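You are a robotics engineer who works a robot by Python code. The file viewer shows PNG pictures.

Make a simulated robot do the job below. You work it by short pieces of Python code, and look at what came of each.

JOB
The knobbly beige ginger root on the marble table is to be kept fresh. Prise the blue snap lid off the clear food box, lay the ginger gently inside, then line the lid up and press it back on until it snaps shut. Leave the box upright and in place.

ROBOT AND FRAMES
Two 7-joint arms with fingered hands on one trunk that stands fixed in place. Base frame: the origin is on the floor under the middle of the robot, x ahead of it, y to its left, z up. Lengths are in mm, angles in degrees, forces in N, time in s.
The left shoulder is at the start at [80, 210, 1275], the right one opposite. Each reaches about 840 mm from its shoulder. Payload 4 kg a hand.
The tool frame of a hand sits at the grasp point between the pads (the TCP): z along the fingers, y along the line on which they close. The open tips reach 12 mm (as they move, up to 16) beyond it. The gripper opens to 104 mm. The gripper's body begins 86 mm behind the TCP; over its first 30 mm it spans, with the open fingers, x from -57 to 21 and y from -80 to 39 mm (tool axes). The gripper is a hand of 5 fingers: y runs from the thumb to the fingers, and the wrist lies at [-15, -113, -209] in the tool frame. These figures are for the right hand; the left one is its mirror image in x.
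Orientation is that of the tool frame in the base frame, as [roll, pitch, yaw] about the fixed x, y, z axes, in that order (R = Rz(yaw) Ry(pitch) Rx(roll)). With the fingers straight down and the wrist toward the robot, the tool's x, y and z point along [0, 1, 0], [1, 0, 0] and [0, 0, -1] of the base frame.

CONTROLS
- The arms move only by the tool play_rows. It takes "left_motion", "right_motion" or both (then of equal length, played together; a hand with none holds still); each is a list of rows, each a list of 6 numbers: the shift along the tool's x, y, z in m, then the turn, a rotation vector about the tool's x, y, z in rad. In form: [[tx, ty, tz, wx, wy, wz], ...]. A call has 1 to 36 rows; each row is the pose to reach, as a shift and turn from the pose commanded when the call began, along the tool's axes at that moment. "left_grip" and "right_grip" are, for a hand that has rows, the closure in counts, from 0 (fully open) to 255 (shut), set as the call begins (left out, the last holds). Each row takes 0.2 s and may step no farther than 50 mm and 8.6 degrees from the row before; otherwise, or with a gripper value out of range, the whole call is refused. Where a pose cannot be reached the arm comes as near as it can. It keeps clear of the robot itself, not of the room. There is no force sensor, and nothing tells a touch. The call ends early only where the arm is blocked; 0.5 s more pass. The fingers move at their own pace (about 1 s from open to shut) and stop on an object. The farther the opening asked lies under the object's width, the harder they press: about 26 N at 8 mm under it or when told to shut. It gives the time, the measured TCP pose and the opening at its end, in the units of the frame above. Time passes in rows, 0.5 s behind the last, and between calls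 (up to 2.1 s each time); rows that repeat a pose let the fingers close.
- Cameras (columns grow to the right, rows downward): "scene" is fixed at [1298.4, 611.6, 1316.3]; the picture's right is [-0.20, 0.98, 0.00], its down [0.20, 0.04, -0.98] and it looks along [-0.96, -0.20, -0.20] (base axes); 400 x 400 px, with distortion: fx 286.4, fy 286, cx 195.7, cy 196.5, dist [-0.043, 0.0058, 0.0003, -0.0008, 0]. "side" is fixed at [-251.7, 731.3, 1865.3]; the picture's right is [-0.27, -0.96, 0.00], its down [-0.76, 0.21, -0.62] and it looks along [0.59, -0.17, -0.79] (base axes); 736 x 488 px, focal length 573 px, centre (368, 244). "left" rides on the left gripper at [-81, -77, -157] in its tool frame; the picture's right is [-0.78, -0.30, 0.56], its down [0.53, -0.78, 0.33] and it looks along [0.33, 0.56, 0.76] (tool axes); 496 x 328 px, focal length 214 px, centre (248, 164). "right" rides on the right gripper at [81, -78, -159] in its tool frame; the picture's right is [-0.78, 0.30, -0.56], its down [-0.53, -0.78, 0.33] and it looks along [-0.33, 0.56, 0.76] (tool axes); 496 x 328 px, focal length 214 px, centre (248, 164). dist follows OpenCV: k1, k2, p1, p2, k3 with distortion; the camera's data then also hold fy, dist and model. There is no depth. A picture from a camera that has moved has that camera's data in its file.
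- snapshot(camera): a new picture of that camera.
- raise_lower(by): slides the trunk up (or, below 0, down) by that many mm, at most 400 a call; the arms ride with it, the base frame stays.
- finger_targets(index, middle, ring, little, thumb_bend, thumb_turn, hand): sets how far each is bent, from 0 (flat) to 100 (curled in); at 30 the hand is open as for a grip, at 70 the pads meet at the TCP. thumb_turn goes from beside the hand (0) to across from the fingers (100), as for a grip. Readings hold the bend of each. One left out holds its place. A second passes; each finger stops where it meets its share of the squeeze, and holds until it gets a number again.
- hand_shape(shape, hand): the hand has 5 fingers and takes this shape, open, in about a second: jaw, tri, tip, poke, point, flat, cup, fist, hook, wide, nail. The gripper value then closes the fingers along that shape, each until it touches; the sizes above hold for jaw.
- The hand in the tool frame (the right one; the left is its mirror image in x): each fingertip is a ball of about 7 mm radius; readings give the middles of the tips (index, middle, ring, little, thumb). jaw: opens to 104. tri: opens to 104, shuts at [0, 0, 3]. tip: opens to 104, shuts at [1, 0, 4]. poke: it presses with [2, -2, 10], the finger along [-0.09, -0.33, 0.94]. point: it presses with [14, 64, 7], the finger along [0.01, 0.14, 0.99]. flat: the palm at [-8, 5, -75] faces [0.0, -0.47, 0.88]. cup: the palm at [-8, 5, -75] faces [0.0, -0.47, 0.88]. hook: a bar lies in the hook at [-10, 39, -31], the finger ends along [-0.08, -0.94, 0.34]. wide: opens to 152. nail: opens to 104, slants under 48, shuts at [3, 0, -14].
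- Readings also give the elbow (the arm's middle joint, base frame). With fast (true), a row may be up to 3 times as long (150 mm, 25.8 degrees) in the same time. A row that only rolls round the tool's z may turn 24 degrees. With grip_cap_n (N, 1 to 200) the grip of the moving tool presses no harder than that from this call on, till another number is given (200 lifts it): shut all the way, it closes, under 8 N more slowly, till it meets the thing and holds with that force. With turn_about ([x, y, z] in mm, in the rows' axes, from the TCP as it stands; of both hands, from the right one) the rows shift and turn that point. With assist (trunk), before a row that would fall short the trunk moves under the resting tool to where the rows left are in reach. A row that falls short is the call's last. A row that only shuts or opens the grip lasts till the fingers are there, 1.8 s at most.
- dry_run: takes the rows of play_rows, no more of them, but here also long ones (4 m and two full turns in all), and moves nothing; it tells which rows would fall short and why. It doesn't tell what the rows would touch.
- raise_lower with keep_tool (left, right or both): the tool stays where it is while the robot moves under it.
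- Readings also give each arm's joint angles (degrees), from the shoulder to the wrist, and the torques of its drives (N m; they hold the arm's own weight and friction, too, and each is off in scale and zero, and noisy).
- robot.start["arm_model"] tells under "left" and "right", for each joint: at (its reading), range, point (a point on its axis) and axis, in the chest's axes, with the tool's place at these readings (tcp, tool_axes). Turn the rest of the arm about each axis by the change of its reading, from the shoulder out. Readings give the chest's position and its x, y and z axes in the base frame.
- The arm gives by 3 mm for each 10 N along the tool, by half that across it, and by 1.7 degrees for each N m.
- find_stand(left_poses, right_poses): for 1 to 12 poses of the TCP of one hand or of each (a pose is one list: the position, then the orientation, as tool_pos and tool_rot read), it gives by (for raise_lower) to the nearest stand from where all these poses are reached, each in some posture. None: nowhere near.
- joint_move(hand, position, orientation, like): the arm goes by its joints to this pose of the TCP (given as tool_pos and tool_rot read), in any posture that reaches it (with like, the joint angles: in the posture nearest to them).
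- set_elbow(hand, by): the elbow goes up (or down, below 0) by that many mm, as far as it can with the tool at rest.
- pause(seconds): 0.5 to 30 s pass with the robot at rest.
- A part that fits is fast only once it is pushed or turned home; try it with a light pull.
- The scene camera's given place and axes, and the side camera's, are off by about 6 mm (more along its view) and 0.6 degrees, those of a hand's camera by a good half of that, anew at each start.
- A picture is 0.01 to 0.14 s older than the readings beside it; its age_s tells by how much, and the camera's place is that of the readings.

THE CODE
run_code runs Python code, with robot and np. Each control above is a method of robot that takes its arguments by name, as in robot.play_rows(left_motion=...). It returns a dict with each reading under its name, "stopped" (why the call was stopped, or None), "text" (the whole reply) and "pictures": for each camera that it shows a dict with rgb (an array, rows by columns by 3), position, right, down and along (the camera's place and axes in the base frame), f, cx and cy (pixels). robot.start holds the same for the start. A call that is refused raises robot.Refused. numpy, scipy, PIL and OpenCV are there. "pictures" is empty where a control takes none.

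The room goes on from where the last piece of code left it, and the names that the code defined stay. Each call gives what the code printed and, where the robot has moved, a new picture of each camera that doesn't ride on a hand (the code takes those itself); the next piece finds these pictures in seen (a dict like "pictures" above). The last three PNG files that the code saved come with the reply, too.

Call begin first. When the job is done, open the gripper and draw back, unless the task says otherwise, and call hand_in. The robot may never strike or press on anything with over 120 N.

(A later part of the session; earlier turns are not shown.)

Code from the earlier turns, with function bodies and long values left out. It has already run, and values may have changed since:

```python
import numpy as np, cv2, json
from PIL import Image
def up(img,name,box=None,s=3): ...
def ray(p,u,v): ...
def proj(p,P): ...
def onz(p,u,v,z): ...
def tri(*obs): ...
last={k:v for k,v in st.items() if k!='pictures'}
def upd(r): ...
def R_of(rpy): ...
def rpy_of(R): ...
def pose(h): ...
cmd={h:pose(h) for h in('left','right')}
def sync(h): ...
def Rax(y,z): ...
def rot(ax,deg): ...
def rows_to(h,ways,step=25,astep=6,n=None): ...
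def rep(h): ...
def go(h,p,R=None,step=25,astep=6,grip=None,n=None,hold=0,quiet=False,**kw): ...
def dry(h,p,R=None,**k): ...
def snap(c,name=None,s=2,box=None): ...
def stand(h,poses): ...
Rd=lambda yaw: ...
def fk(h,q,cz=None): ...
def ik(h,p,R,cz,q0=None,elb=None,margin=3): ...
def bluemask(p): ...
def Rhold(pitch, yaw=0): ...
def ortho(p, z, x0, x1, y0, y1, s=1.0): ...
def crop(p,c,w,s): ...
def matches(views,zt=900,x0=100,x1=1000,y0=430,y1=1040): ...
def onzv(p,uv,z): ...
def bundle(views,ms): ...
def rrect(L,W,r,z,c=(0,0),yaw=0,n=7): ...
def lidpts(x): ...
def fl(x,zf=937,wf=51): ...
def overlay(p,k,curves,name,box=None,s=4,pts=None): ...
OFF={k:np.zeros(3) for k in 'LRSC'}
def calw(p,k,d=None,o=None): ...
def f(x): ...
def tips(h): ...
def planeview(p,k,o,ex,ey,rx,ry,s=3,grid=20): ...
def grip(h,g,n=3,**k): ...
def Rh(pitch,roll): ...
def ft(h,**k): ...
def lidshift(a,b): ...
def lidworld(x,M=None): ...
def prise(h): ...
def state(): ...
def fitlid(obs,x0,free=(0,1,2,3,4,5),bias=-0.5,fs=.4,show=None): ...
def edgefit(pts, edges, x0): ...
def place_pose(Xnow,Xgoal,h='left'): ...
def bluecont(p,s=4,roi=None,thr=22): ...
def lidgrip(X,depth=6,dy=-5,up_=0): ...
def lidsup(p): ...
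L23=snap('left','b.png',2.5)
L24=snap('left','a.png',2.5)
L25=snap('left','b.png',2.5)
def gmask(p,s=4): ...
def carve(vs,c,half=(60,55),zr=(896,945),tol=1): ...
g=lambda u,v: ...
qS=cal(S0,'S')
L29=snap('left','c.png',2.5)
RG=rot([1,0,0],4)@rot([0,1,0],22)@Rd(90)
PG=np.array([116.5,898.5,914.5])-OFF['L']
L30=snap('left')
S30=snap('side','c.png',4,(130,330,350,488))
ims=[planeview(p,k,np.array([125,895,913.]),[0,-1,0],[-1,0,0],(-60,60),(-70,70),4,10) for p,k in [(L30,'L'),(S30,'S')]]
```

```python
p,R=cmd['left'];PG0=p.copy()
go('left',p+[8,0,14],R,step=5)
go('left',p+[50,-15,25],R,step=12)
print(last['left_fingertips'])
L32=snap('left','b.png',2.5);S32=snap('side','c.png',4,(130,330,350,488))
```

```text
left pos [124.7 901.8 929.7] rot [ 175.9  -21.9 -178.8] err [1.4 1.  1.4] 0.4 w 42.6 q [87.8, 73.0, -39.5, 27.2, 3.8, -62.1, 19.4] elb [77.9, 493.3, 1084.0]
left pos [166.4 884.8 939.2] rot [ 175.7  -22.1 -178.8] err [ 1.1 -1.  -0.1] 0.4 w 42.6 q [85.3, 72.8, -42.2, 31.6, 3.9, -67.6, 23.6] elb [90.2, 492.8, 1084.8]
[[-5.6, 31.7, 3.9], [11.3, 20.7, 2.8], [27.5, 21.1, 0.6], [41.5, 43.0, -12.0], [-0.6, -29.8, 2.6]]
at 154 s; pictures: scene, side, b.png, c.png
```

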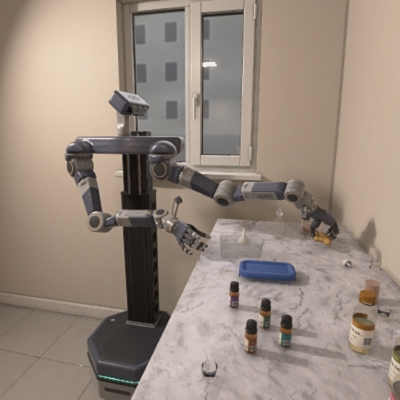

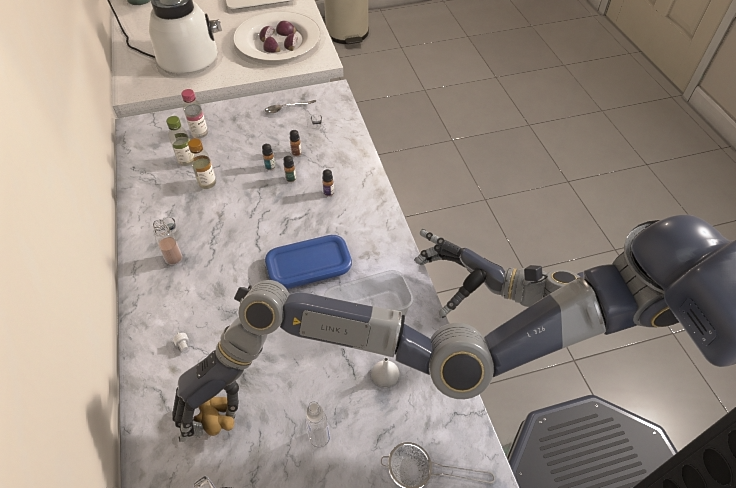

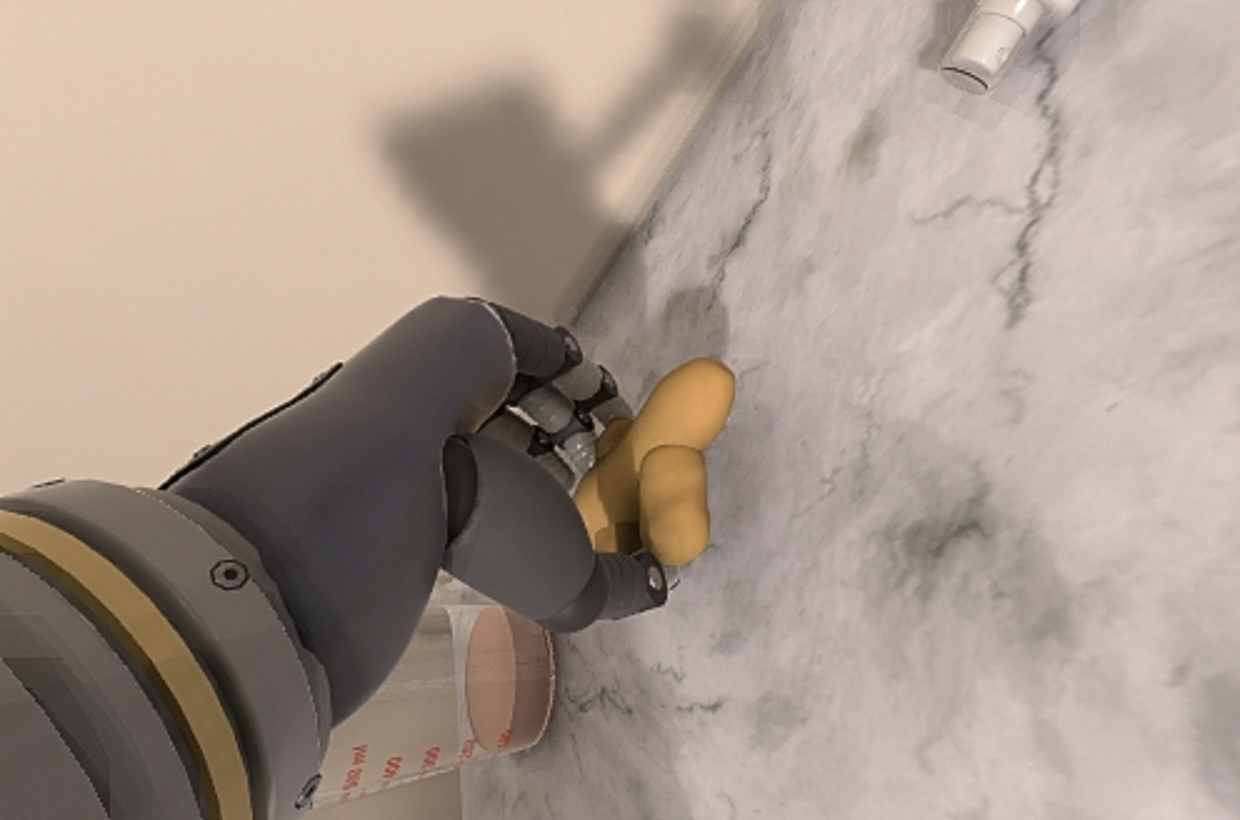

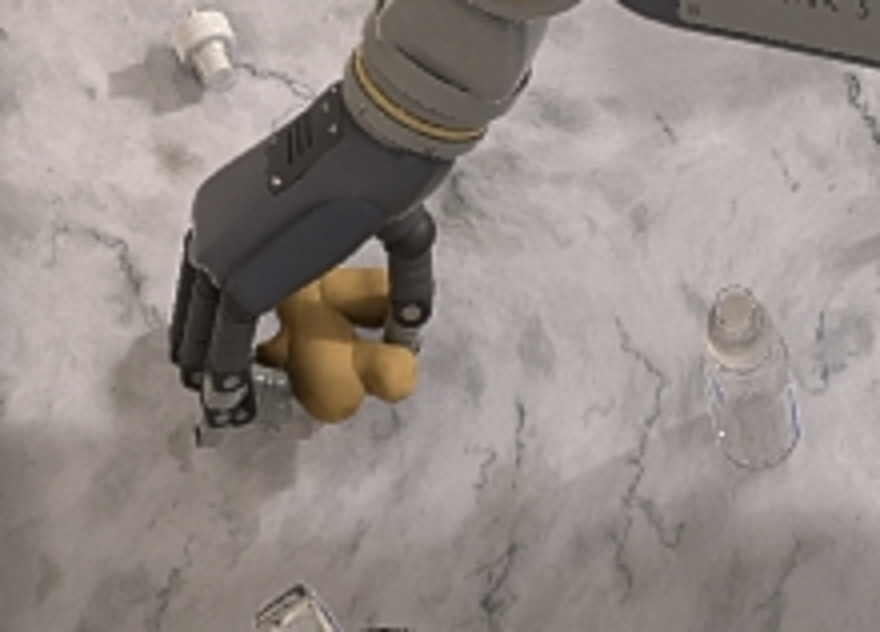

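```python
RG2=rot([0,0,1],-60)@RG
PG2=np.array([290,785,PG0[2]])
dry('left',PG2+[0,0,25],RG2)
go('left',[260,810,PG0[2]+30],rot([0,0,1],-20)@RG,step=20,astep=4)
go('left',PG2+[0,0,25],RG2,step=20,astep=4)
go('left',PG2+[0,0,4],RG2,step=6);print(last['left_joint torques'])
go('left',PG2+[0,0,0],RG2,step=2);print(last['left_joint torques'])
L33=snap('left','b.png',2.5);R33=snap('right','c.png',2.5)
```

```text
every row is in reach
left fingertips at the last pose, as now bent (base frame): [[321.0, 797.0, 935.0], [304.0, 805.0, 942.0], [297.0, 816.0, 951.0], [310.0, 835.0, 969.0], [265.0, 771.0, 934.0]]
left pos [260.4 807.5 942.9] rot [175.7 -22.2 161.1] err [ 0.4 -2.5 -1.4] 0.6 w 41.8 q [88.0, 61.6, -45.6, 61.3, 8.1, -75.8, 14.8] elb [74.5, 467.6, 1029.8]
left pos [291.6 783.7 938.9] rot [175.8 -21.9 121.3] err [ 1.6 -1.3 -0.4] 0.3 w 41.7 q [96.1, 56.6, -42.3, 68.4, 36.6, -65.9, -30.6] elb [41.2, 449.6, 1006.2]
left pos [291.2 784.2 918.6] rot [175.9 -21.8 121.5] err [ 1.2 -0.8  0.3] 0.2 w 41.1 q [96.2, 54.3, -42.6, 67.6, 35.7, -63.4, -31.5] elb [42.4, 443.5, 997.4]
[0.99, 13.99, 3.23, 5.86, 0.15, 1.38, -0.18]
left pos [290.8 783.9 914.8] rot [175.8 -21.8 121.4] err [ 0.8 -1.1  0.5] 0.2 w 41.8 q [96.1, 54.1, -42.6, 67.1, 35.7, -63.0, -31.7] elb [41.3, 439.2, 1001.0]
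[0.21, 14.07, 3.44, 4.78, 0.16, 1.25, -0.16]
at 161 s; pictures: scene, side, b.png, c.png
```

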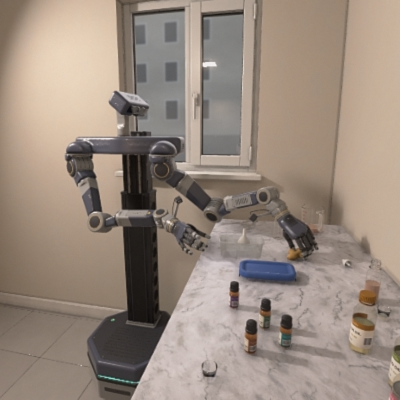

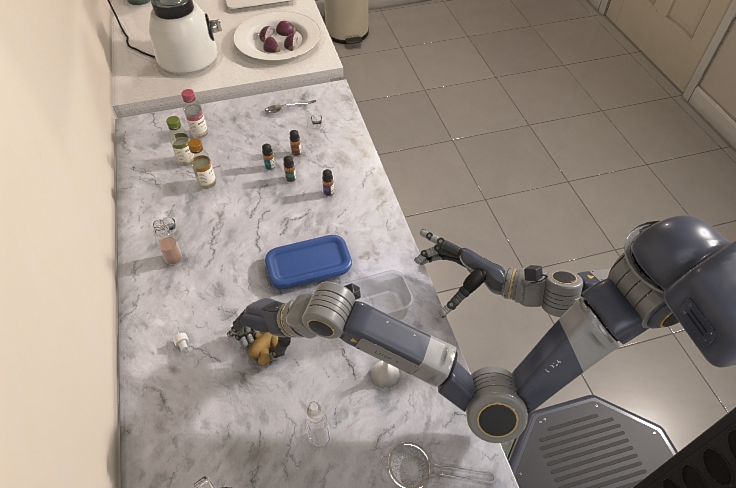

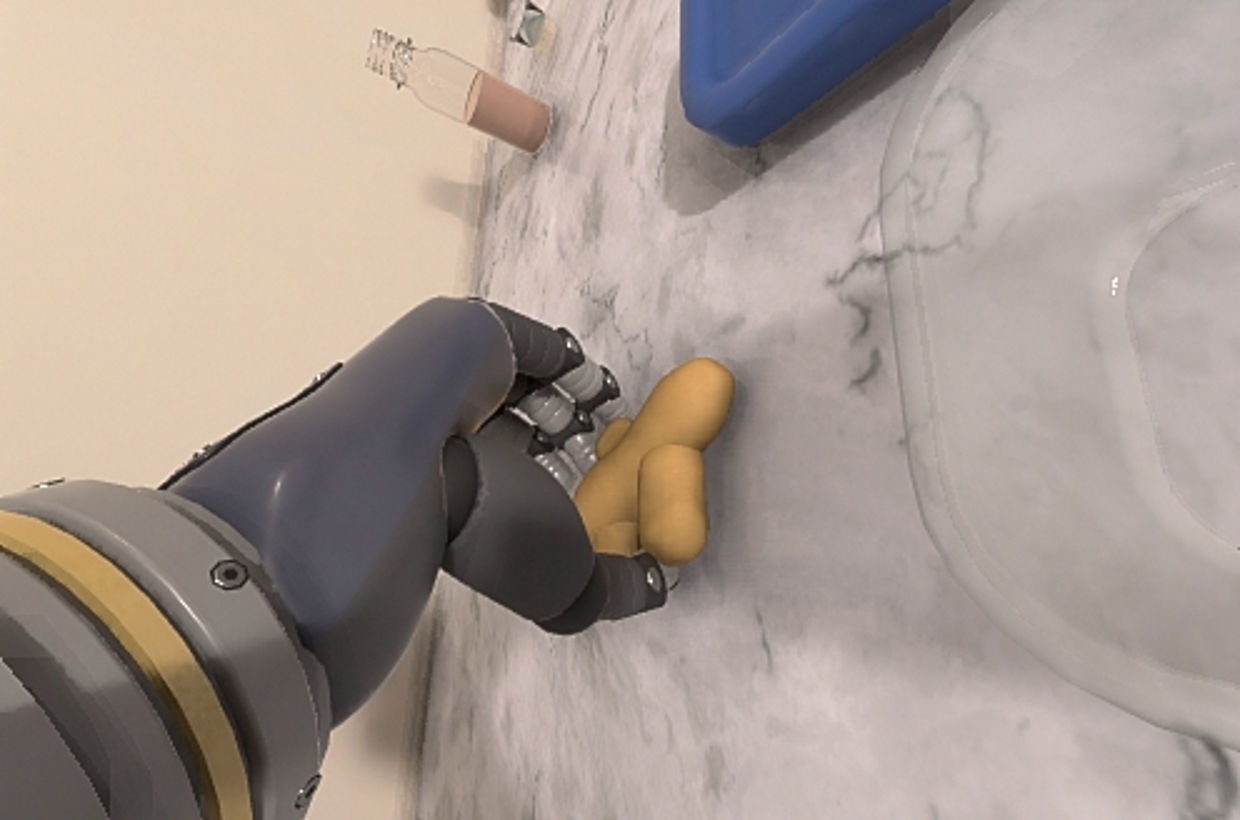

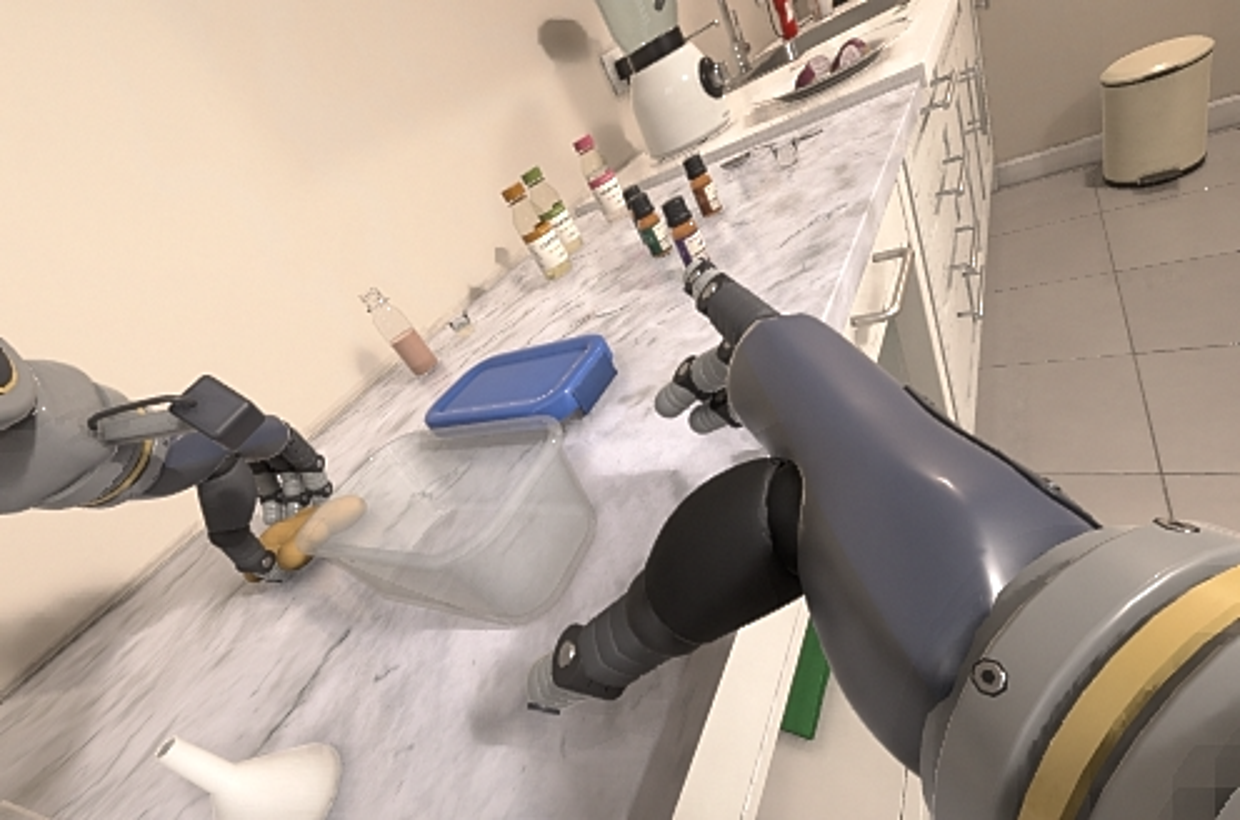

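```python
go('left',PG2+[0,0,-1.2],RG2,step=2,quiet=True)
grip('left',40,n=5)
go('left',PG2+[0,0,70],RG2,step=12,quiet=True)
go('left',[265,790,1020],Rd(75),step=15)
L34=snap('left','a.png',2.5)
go('left',[250,770,1010],Rd(120),step=15)
L35=snap('left','b.png',2.5);S35=snap('side');R35=snap('right')
ims=[planeview(p,k,np.array([290,785,912.]),[0,-1,0],[-1,0,0],(-70,70),(-70,70),4,10) for p,k in [(L34,'L'),(L35,'L'),(S35,'S')]]
Image.fromarray(np.hstack(ims)).save('c.png')
```

```text
left pos [291.9 783.7 914.5] rot [176.1 -21.8 121.3] err [ 1.9 -1.3  1.4] 0.4 w 86.6 q [95.9, 54.1, -42.6, 66.9, 35.5, -63.0, -31.6] elb [43.9, 441.8, 996.7]
[36.0, 37.0, 37.0, 37.0, 38.0, 98.0] [[-5.7, 50.9, 3.9], [10.9, 49.9, 4.3], [27.3, 51.0, -0.2], [43.5, 51.4, -16.0], [1.2, -51.1, 3.3]]
left pos [ 266.7  790.1 1019.8] rot [-179.8   -0.3  164.7] err [ 1.7  0.1 -0.2] 0.5 w 90.6 q [89.0, 68.6, -31.7, 62.1, 23.7, -86.5, 15.8] elb [72.7, 483.9, 1061.2]
left pos [ 251.   771.1 1009.6] rot [-179.8   -0.2 -150.3] err [ 1.   1.1 -0.4] 0.4 w 90.6 q [81.1, 69.0, -34.4, 59.6, 0.9, -103.2, 59.0] elb [111.5, 481.4, 1063.6]
at 170 s; pictures: scene, side, a.png, b.png, c.png
```

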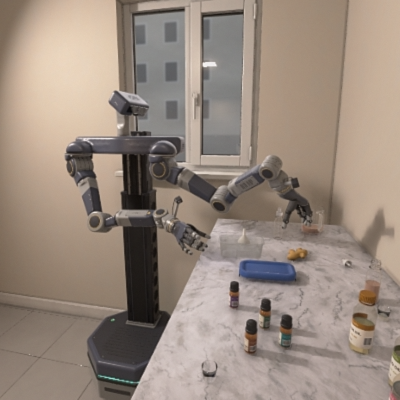

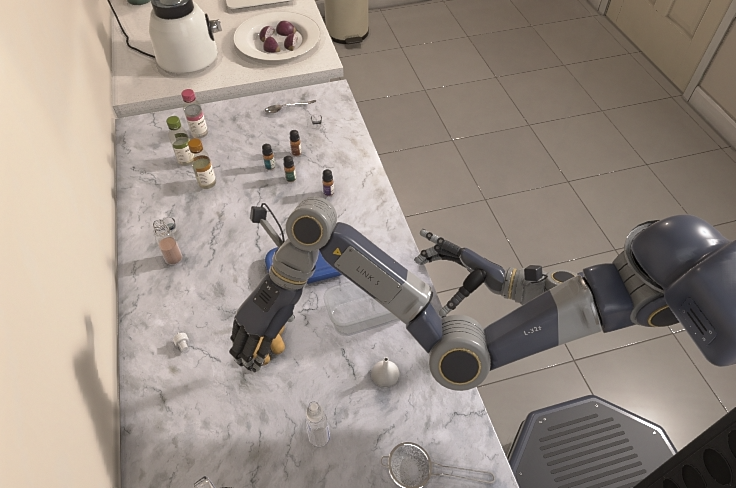

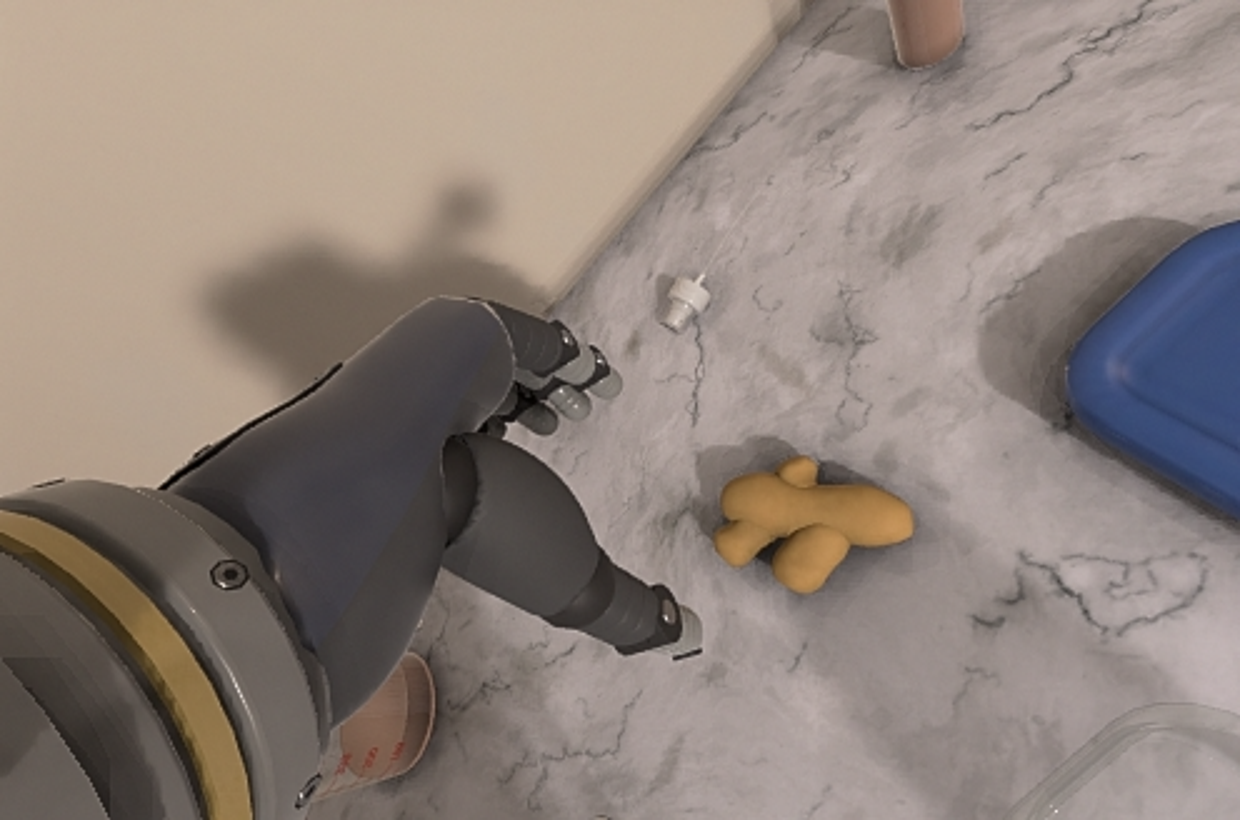

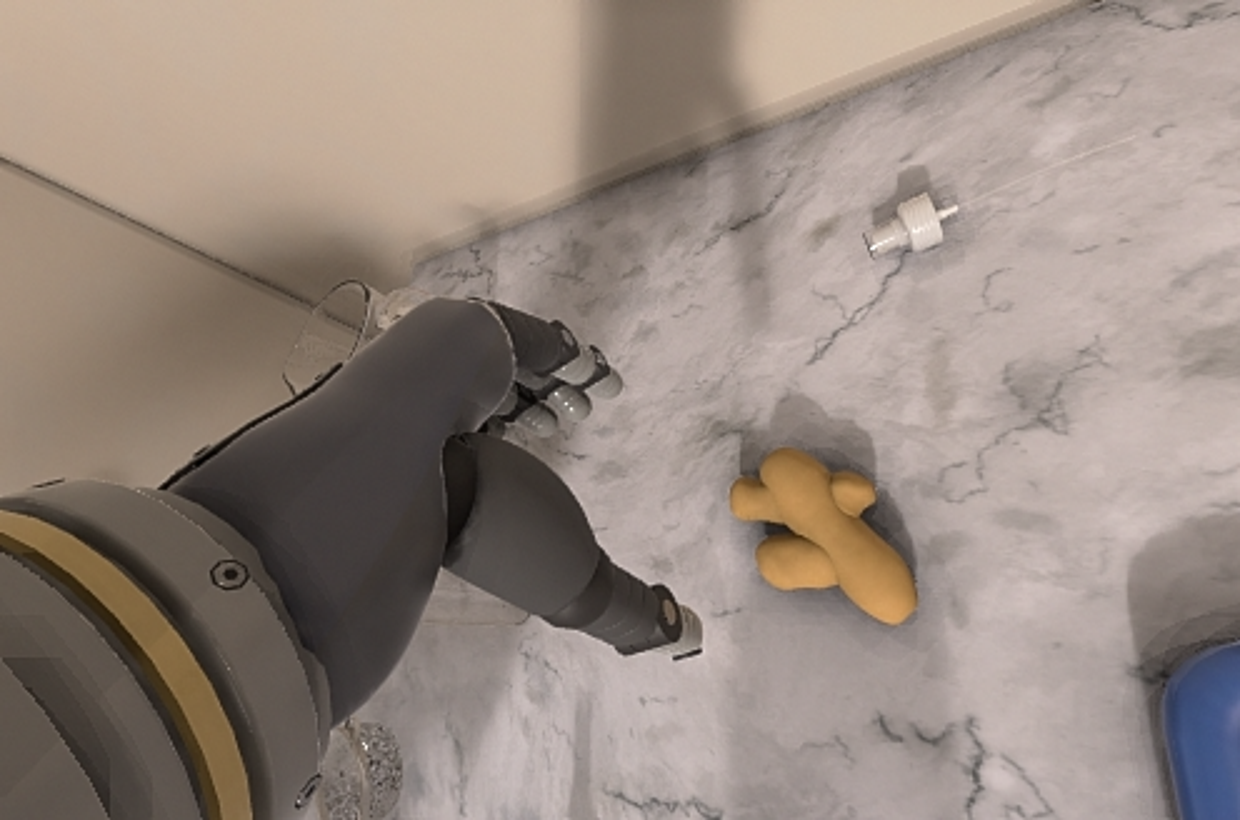

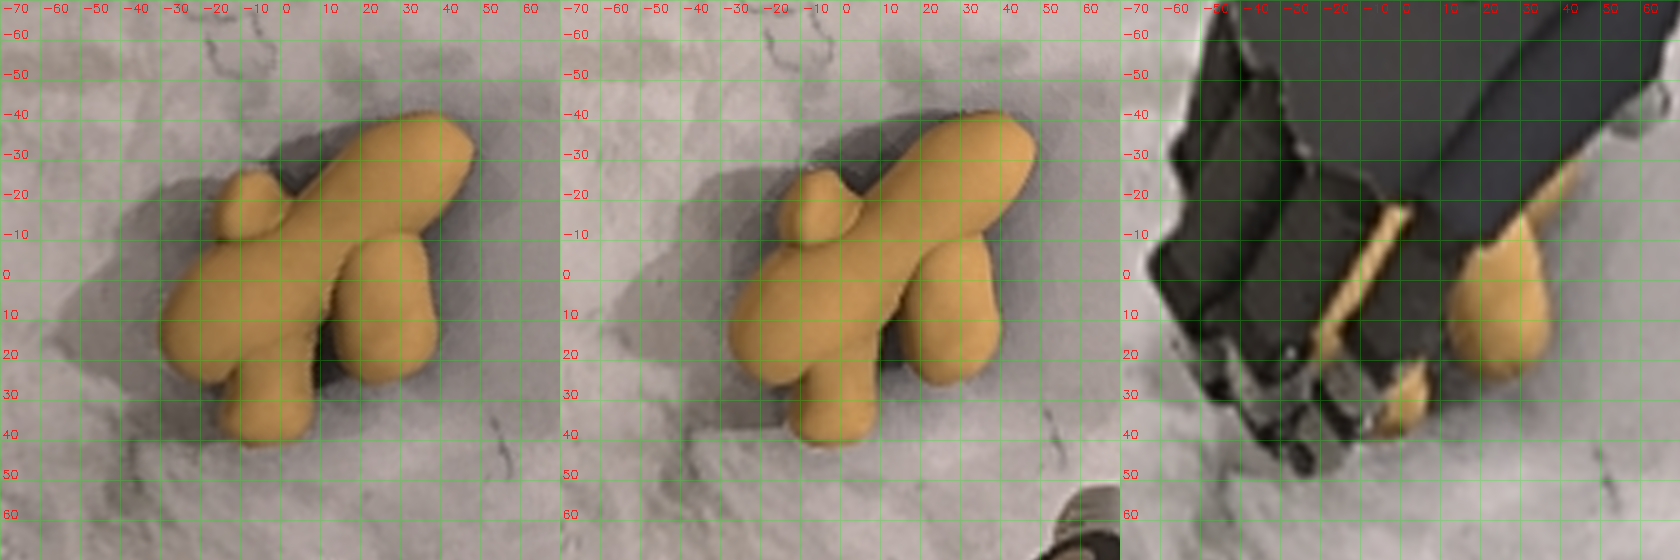

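```python
def goutline(p,k,c,z=912,w=70):
    a=planeview(p,k,np.array([c[0],c[1],z*1.]),[1,0,0],[0,1,0],(-w,w),(-w,w),4,0).astype(float)
    m=((a[...,0]-a[...,2])/(a[...,0]+8)>0.40).astype(np.uint8);m=cv2.morphologyEx(m,cv2.MORPH_OPEN,np.ones((5,5),np.uint8))
    cc=max(cv2.findContours(m,cv2.RETR_EXTERNAL,cv2.CHAIN_APPROX_NONE)[0],key=len)[:,0]
    return cc/4.-w+np.array(c[:2])
for p in (L34,L35):
    GO=goutline(p,'L',(290,785))
    print([(yw,round(float(np.ptp(GO@[-np.sin(np.radians(yw)),np.cos(np.radians(yw))])),1)) for yw in range(108,140,3)])
yw=121;ey=np.array([np.cos(np.radians(yw)),np.sin(np.radians(yw)),0]);ex=np.cross(ey,[0,0,-1.])
a=planeview(L35,'L',np.array([292,778,912.]),ex,-ey,(-60,60),(-70,70),5,10)
b=planeview(L23,'L',np.array([314,574,958.]),[1,0,0],[0,-1,0],(-60,60),(-95,95),3.684,10)
c=planeview(L23,'L',np.array([314,574,899.]),[1,0,0],[0,-1,0],(-60,60),(-95,95),3.684,10)
h=min(x.shape[0] for x in(a,b,c));Image.fromarray(np.hstack([a[:h],b[:h],c[:h]])).save('a.png')
print(ex,ey)
```

```text
[(108, 68.3), (111, 66.5), (114, 65.9), (117, 65.1), (120, 64.4), (123, 65.0), (126, 65.5), (129, 65.9), (132, 66.0), (135, 66.1), (138, 66.2)]
[(108, 69.2), (111, 66.9), (114, 66.2), (117, 65.3), (120, 64.2), (123, 64.8), (126, 65.2), (129, 65.5), (132, 65.5), (135, 65.4), (138, 65.3)]
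[-0.9 -0.5 -0. ] [-0.5  0.9  0. ]
at 170 s; pictures: a.png
```

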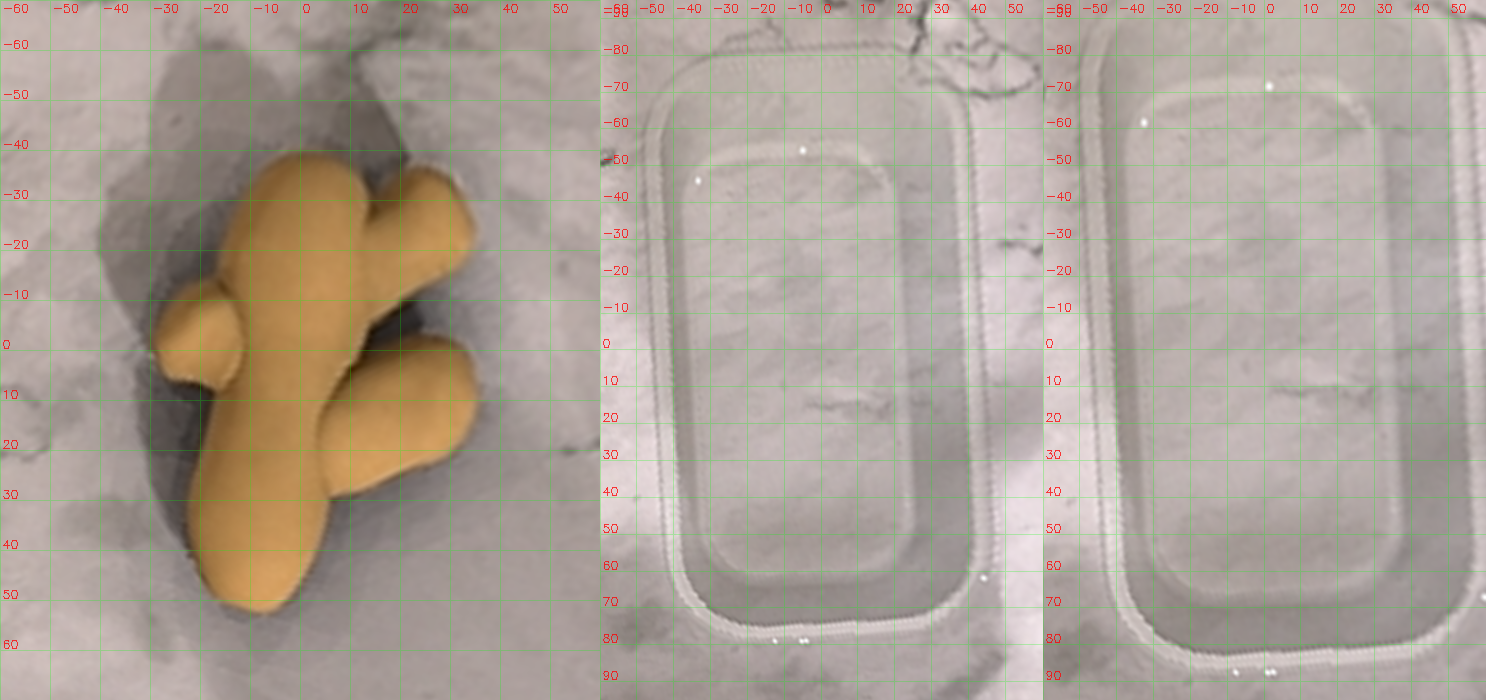

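```python
r=upd(robot.hand_shape(shape='wide',hand='left'))
for g_ in (105,92,66): grip('left',g_,n=3,quiet=True);print(g_,last['left_width'])
RG3=Rd(121)@rot([0,1,0],7)
print('wrist lean (tool x comp of up)',(RG3@[0,0,-1])@ex)
if (RG3@[0,0,-1])@ex>0: RG3=Rd(121)@rot([0,1,0],-7)
PG3=np.array([292,778,913.8])+ex*(-8)+ey*(-6.5)-OFF['L']
go('left',PG3+[0,0,45],RG3,step=15)
go('left',PG3+[0,0,20],RG3,step=8)
L36=snap('left');T=tips('left');T[:,2]=910
overlay(L36,'L',[],'a.png',(130,80,430,328),4,T)
a=planeview(L36,'L',np.array([292,778,912.]),ex,-ey,(-60,60),(-70,70),5,10);Image.fromarray(a).save('b.png')
print((tips('left')-[292,778,0])@np.stack([ex,ey,[0,0,1]],1))
```

```text
[36.0, 36.0, 36.0, 35.0, 37.0, 98.0] [[-5.9, 47.6, 6.2], [11.2, 51.3, 3.5], [26.4, 52.3, 0.0], [42.3, 52.4, -16.3], [0.3, -51.8, 2.5]]
105 91.1
[32.0, 33.0, 33.0, 34.0, 33.0, 98.0] [[-5.4, 54.8, 4.2], [10.8, 54.5, 4.2], [26.6, 56.1, 0.1], [43.3, 53.1, -17.1], [0.0, -56.7, 2.6]]
92 97.0
[29.0, 28.0, 27.0, 27.0, 36.0, 97.0] [[-6.1, 58.9, 3.4], [11.5, 63.4, 1.9], [27.2, 64.5, -2.3], [43.1, 60.5, -22.0], [-0.3, -64.0, 0.6]]
66 107.8
wrist lean (tool x comp of up) -0.1218693434051475
left pos [304.  776.4 957.4] rot [ 180.    -7.1 -149.2] err [ 2.  -1.4  0.3] 0.2 w 107.8 q [69.6, 72.8, -36.4, 37.9, -1.8, -96.4, 64.2] elb [167.7, 477.9, 1082.4]
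left pos [304.  777.6 931.5] rot [ 180.    -7.1 -149.2] err [ 2.  -0.2 -0.6] 0.2 w 107.8 q [69.5, 70.4, -36.5, 37.3, -2.5, -94.0, 65.6] elb [168.0, 475.5, 1069.8]
[[-15.4  51.2 929.1]
 [  1.8  55.7 932.8]
 [ 16.9  56.9 938.9]
 [ 30.2  52.9 960.4]
 [ -9.6 -71.7 932.6]]
at 182 s; pictures: scene, side, a.png, b.png
```

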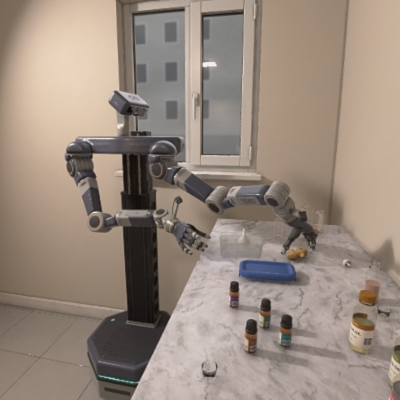

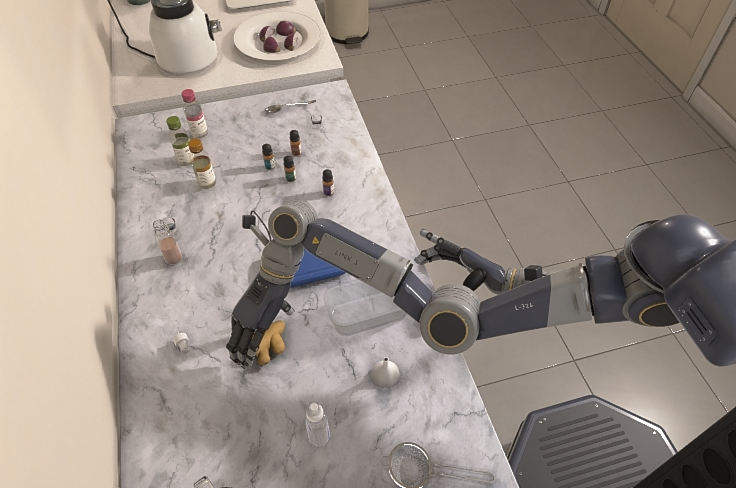

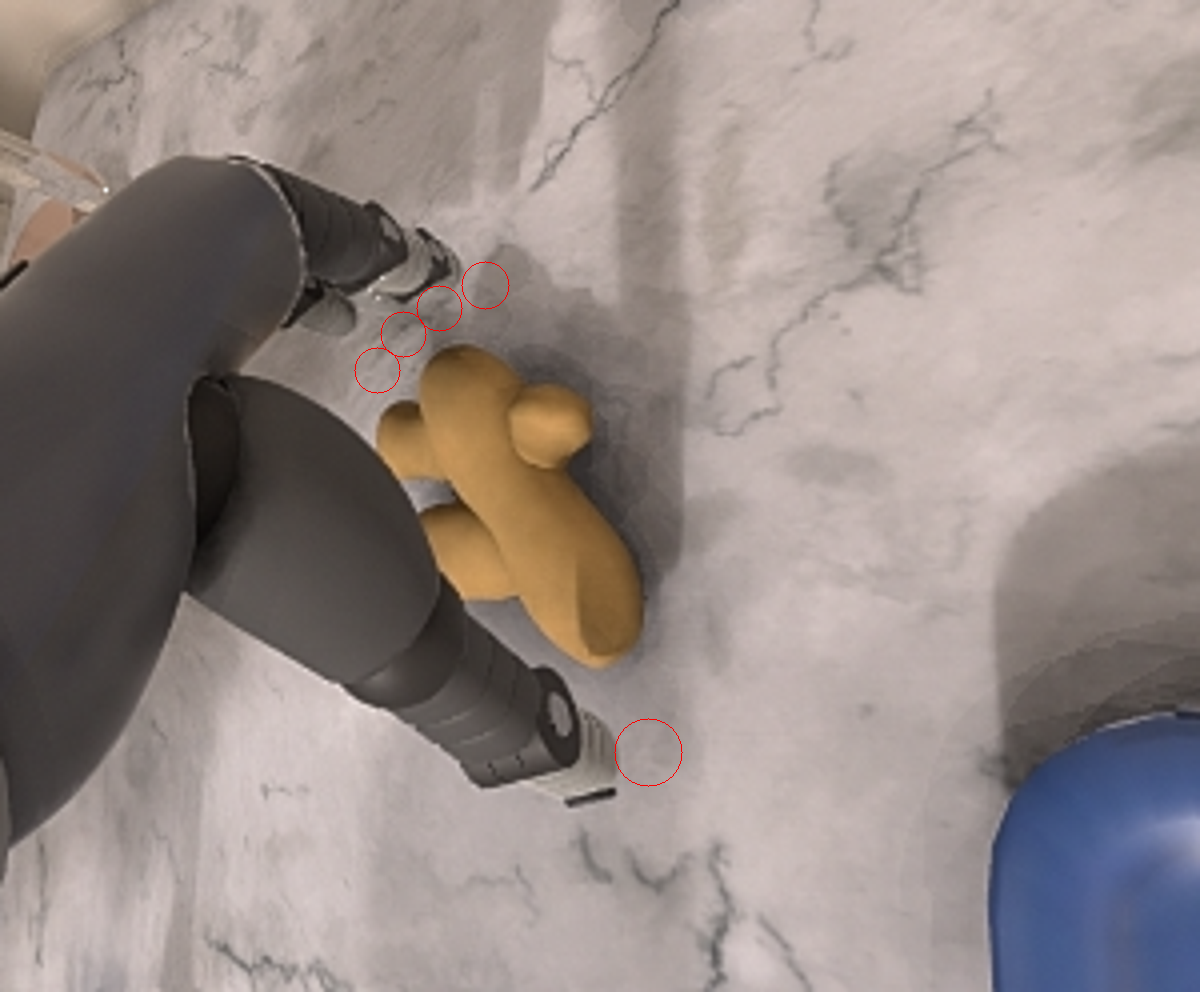

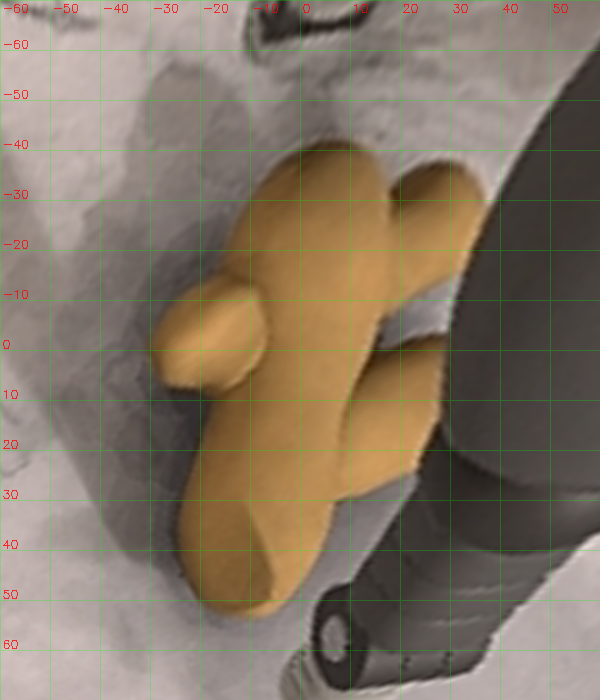

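```python
F3=np.stack([ex,ey,[0,0,1]],1)
go('left',PG3+[0,0,2]+ey*1,RG3,step=6)
grip('left',255,n=7,grip_cap_n=9)
print((tips('left')-[292,778,0])@F3)
L37=snap('left','a.png',2.5)
p,R=cmd['left'];go('left',p+[0,0,15],R,step=5);print(last['left_fingertips'])
L38=snap('left','b.png',2.5);R38=snap('right','c.png',5,(60,140,240,280))
```

```text
left pos [304.  778.3 913.6] rot [ 180.    -7.1 -149.1] err [ 2.5 -0.4 -0.5] 0.1 w 107.8 q [69.8, 69.5, -38.6, 36.3, -1.0, -92.1, 67.1] elb [164.9, 473.8, 1062.4]
left pos [303.9 778.4 913.8] rot [-179.9   -7.1 -149.2] err [ 2.4 -0.3 -0.3] 0.2 w 89.0 q [69.8, 69.6, -38.6, 36.2, -0.9, -92.1, 67.1] elb [164.9, 473.8, 1062.4]
[37.0, 36.0, 40.0, 42.0, 38.0, 98.0] [[-6.1, 44.7, 6.2], [10.5, 51.2, 3.6], [27.2, 47.0, 0.6], [42.2, 45.2, -12.5], [-0.2, -46.6, 4.4]]
[[-15.4  37.7 908.6]
 [  0.8  44.3 913.2]
 [ 17.   40.1 918.2]
 [ 30.3  38.4 933.1]
 [ -9.4 -53.6 911.2]]
left pos [302.3 778.4 928.5] rot [ 180.    -7.1 -149.1] err [ 0.8 -0.3 -0.6] 0.1 w 70.8 q [69.9, 70.8, -38.2, 36.7, -0.9, -93.6, 66.1] elb [163.3, 477.4, 1071.2]
[[-6.3, 40.9, 7.3], [11.1, 41.1, 3.8], [27.1, 44.0, -1.0], [41.5, 40.9, -12.0], [-0.5, -31.3, 4.5]]
at 188 s; pictures: scene, side, a.png, b.png, c.png
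```

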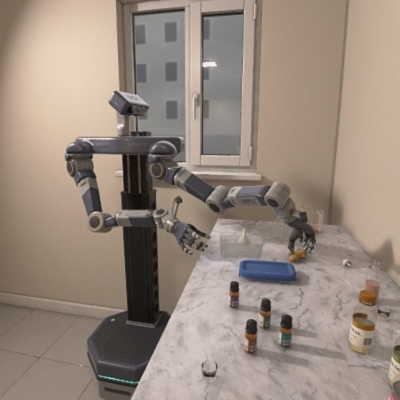

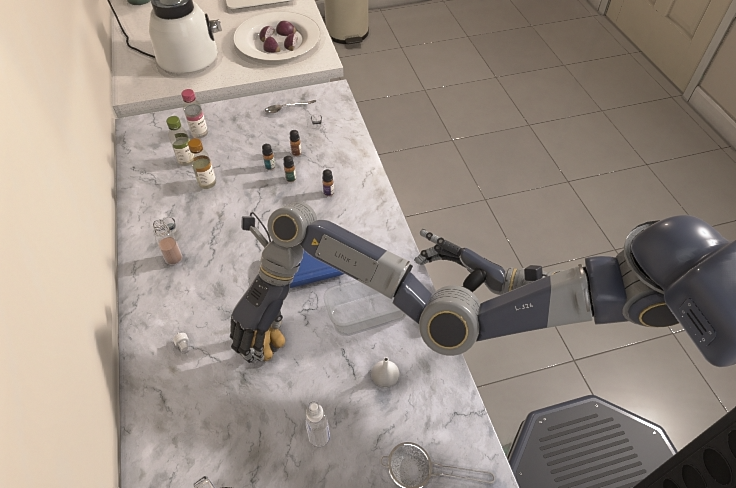

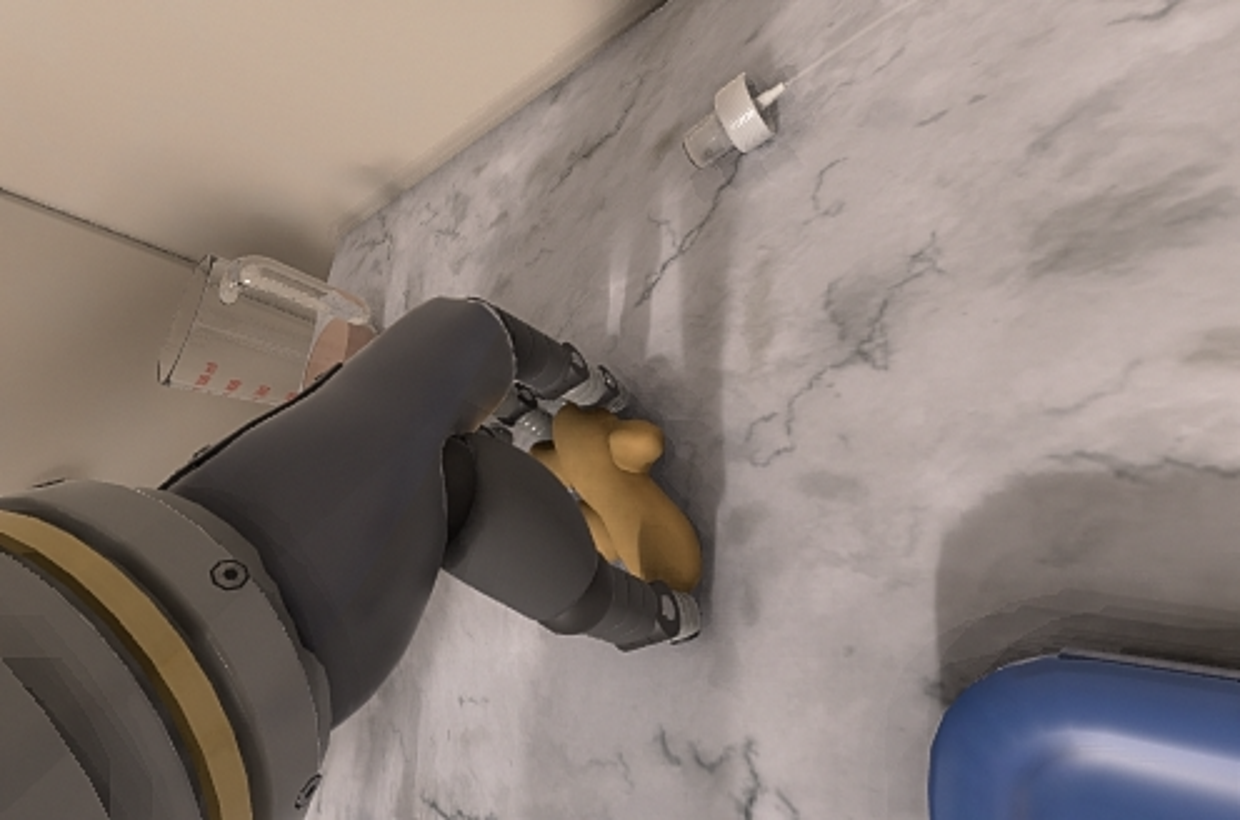

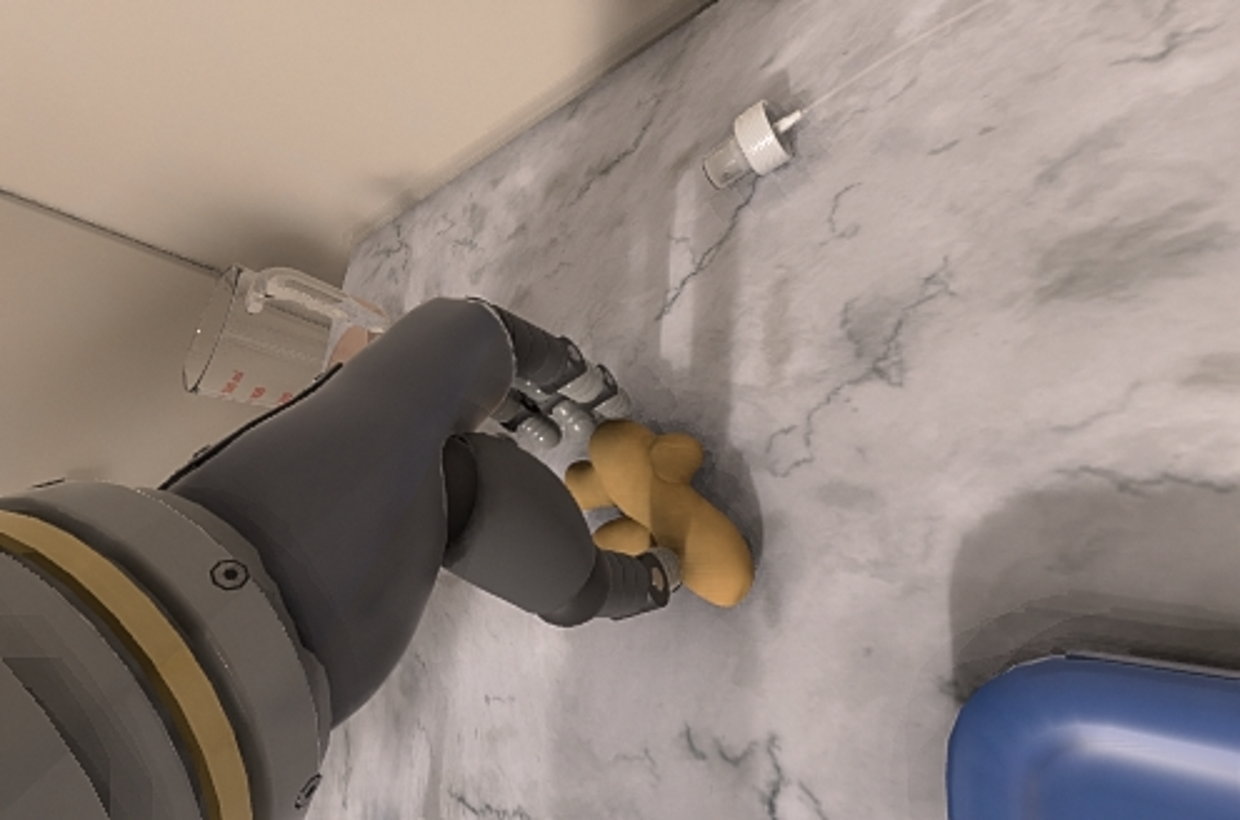

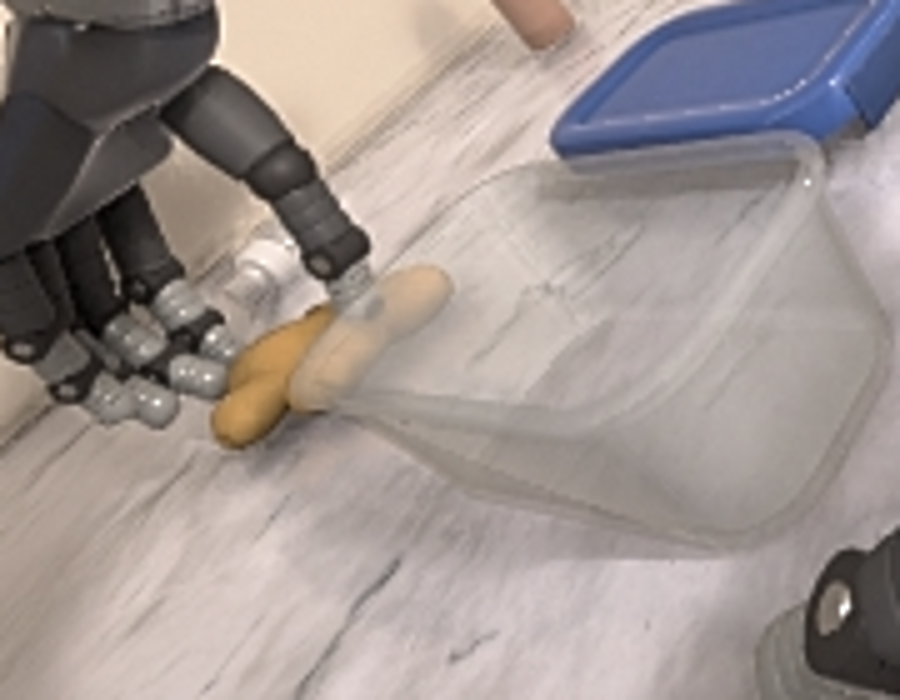

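```python
p,R=cmd['left']
grip('left',70,n=3,quiet=True)
go('left',p+[0,0,30],R,step=10,quiet=True)
go('left',[250,770,1010],Rd(120),step=15)
L39=snap('left','b.png',2.5)
GO=goutline(L39,'L',(290,785))
print([(yw,round(float(np.ptp(GO@[-np.sin(np.radians(yw)),np.cos(np.radians(yw))])),1)) for yw in range(111,145,2)])
a=planeview(L39,'L',np.array([292,778,912.]),ex,-ey,(-60,60),(-70,70),5,10)
b=planeview(L35,'L',np.array([292,778,912.]),ex,-ey,(-60,60),(-70,70),5,10)
Image.fromarray(np.hstack([a,b])).save('a.png')
```

```text
[29.0, 28.0, 28.0, 27.0, 38.0, 97.0] [[-6.4, 61.8, 0.6], [11.6, 61.8, 1.6], [26.8, 62.0, -2.0], [43.1, 59.9, -21.1], [-0.7, -61.7, 0.0]]
left pos [ 250.4  771.5 1011.5] rot [-179.9   -0.3 -150.4] err [0.4 1.5 1.5] 0.5 w 110.5 q [81.6, 69.5, -35.4, 59.6, 2.0, -103.3, 59.2] elb [111.0, 484.9, 1065.1]
[(111, 74.1), (113, 72.6), (115, 71.0), (117, 69.4), (119, 67.7), (121, 66.4), (123, 66.0), (125, 65.4), (127, 64.8), (129, 64.1), (131, 64.2), (133, 64.5), (135, 64.7), (137, 65.0), (139, 65.2), (141, 65.4), (143, 65.5)]
at 192 s; pictures: scene, side, b.png, a.png
```

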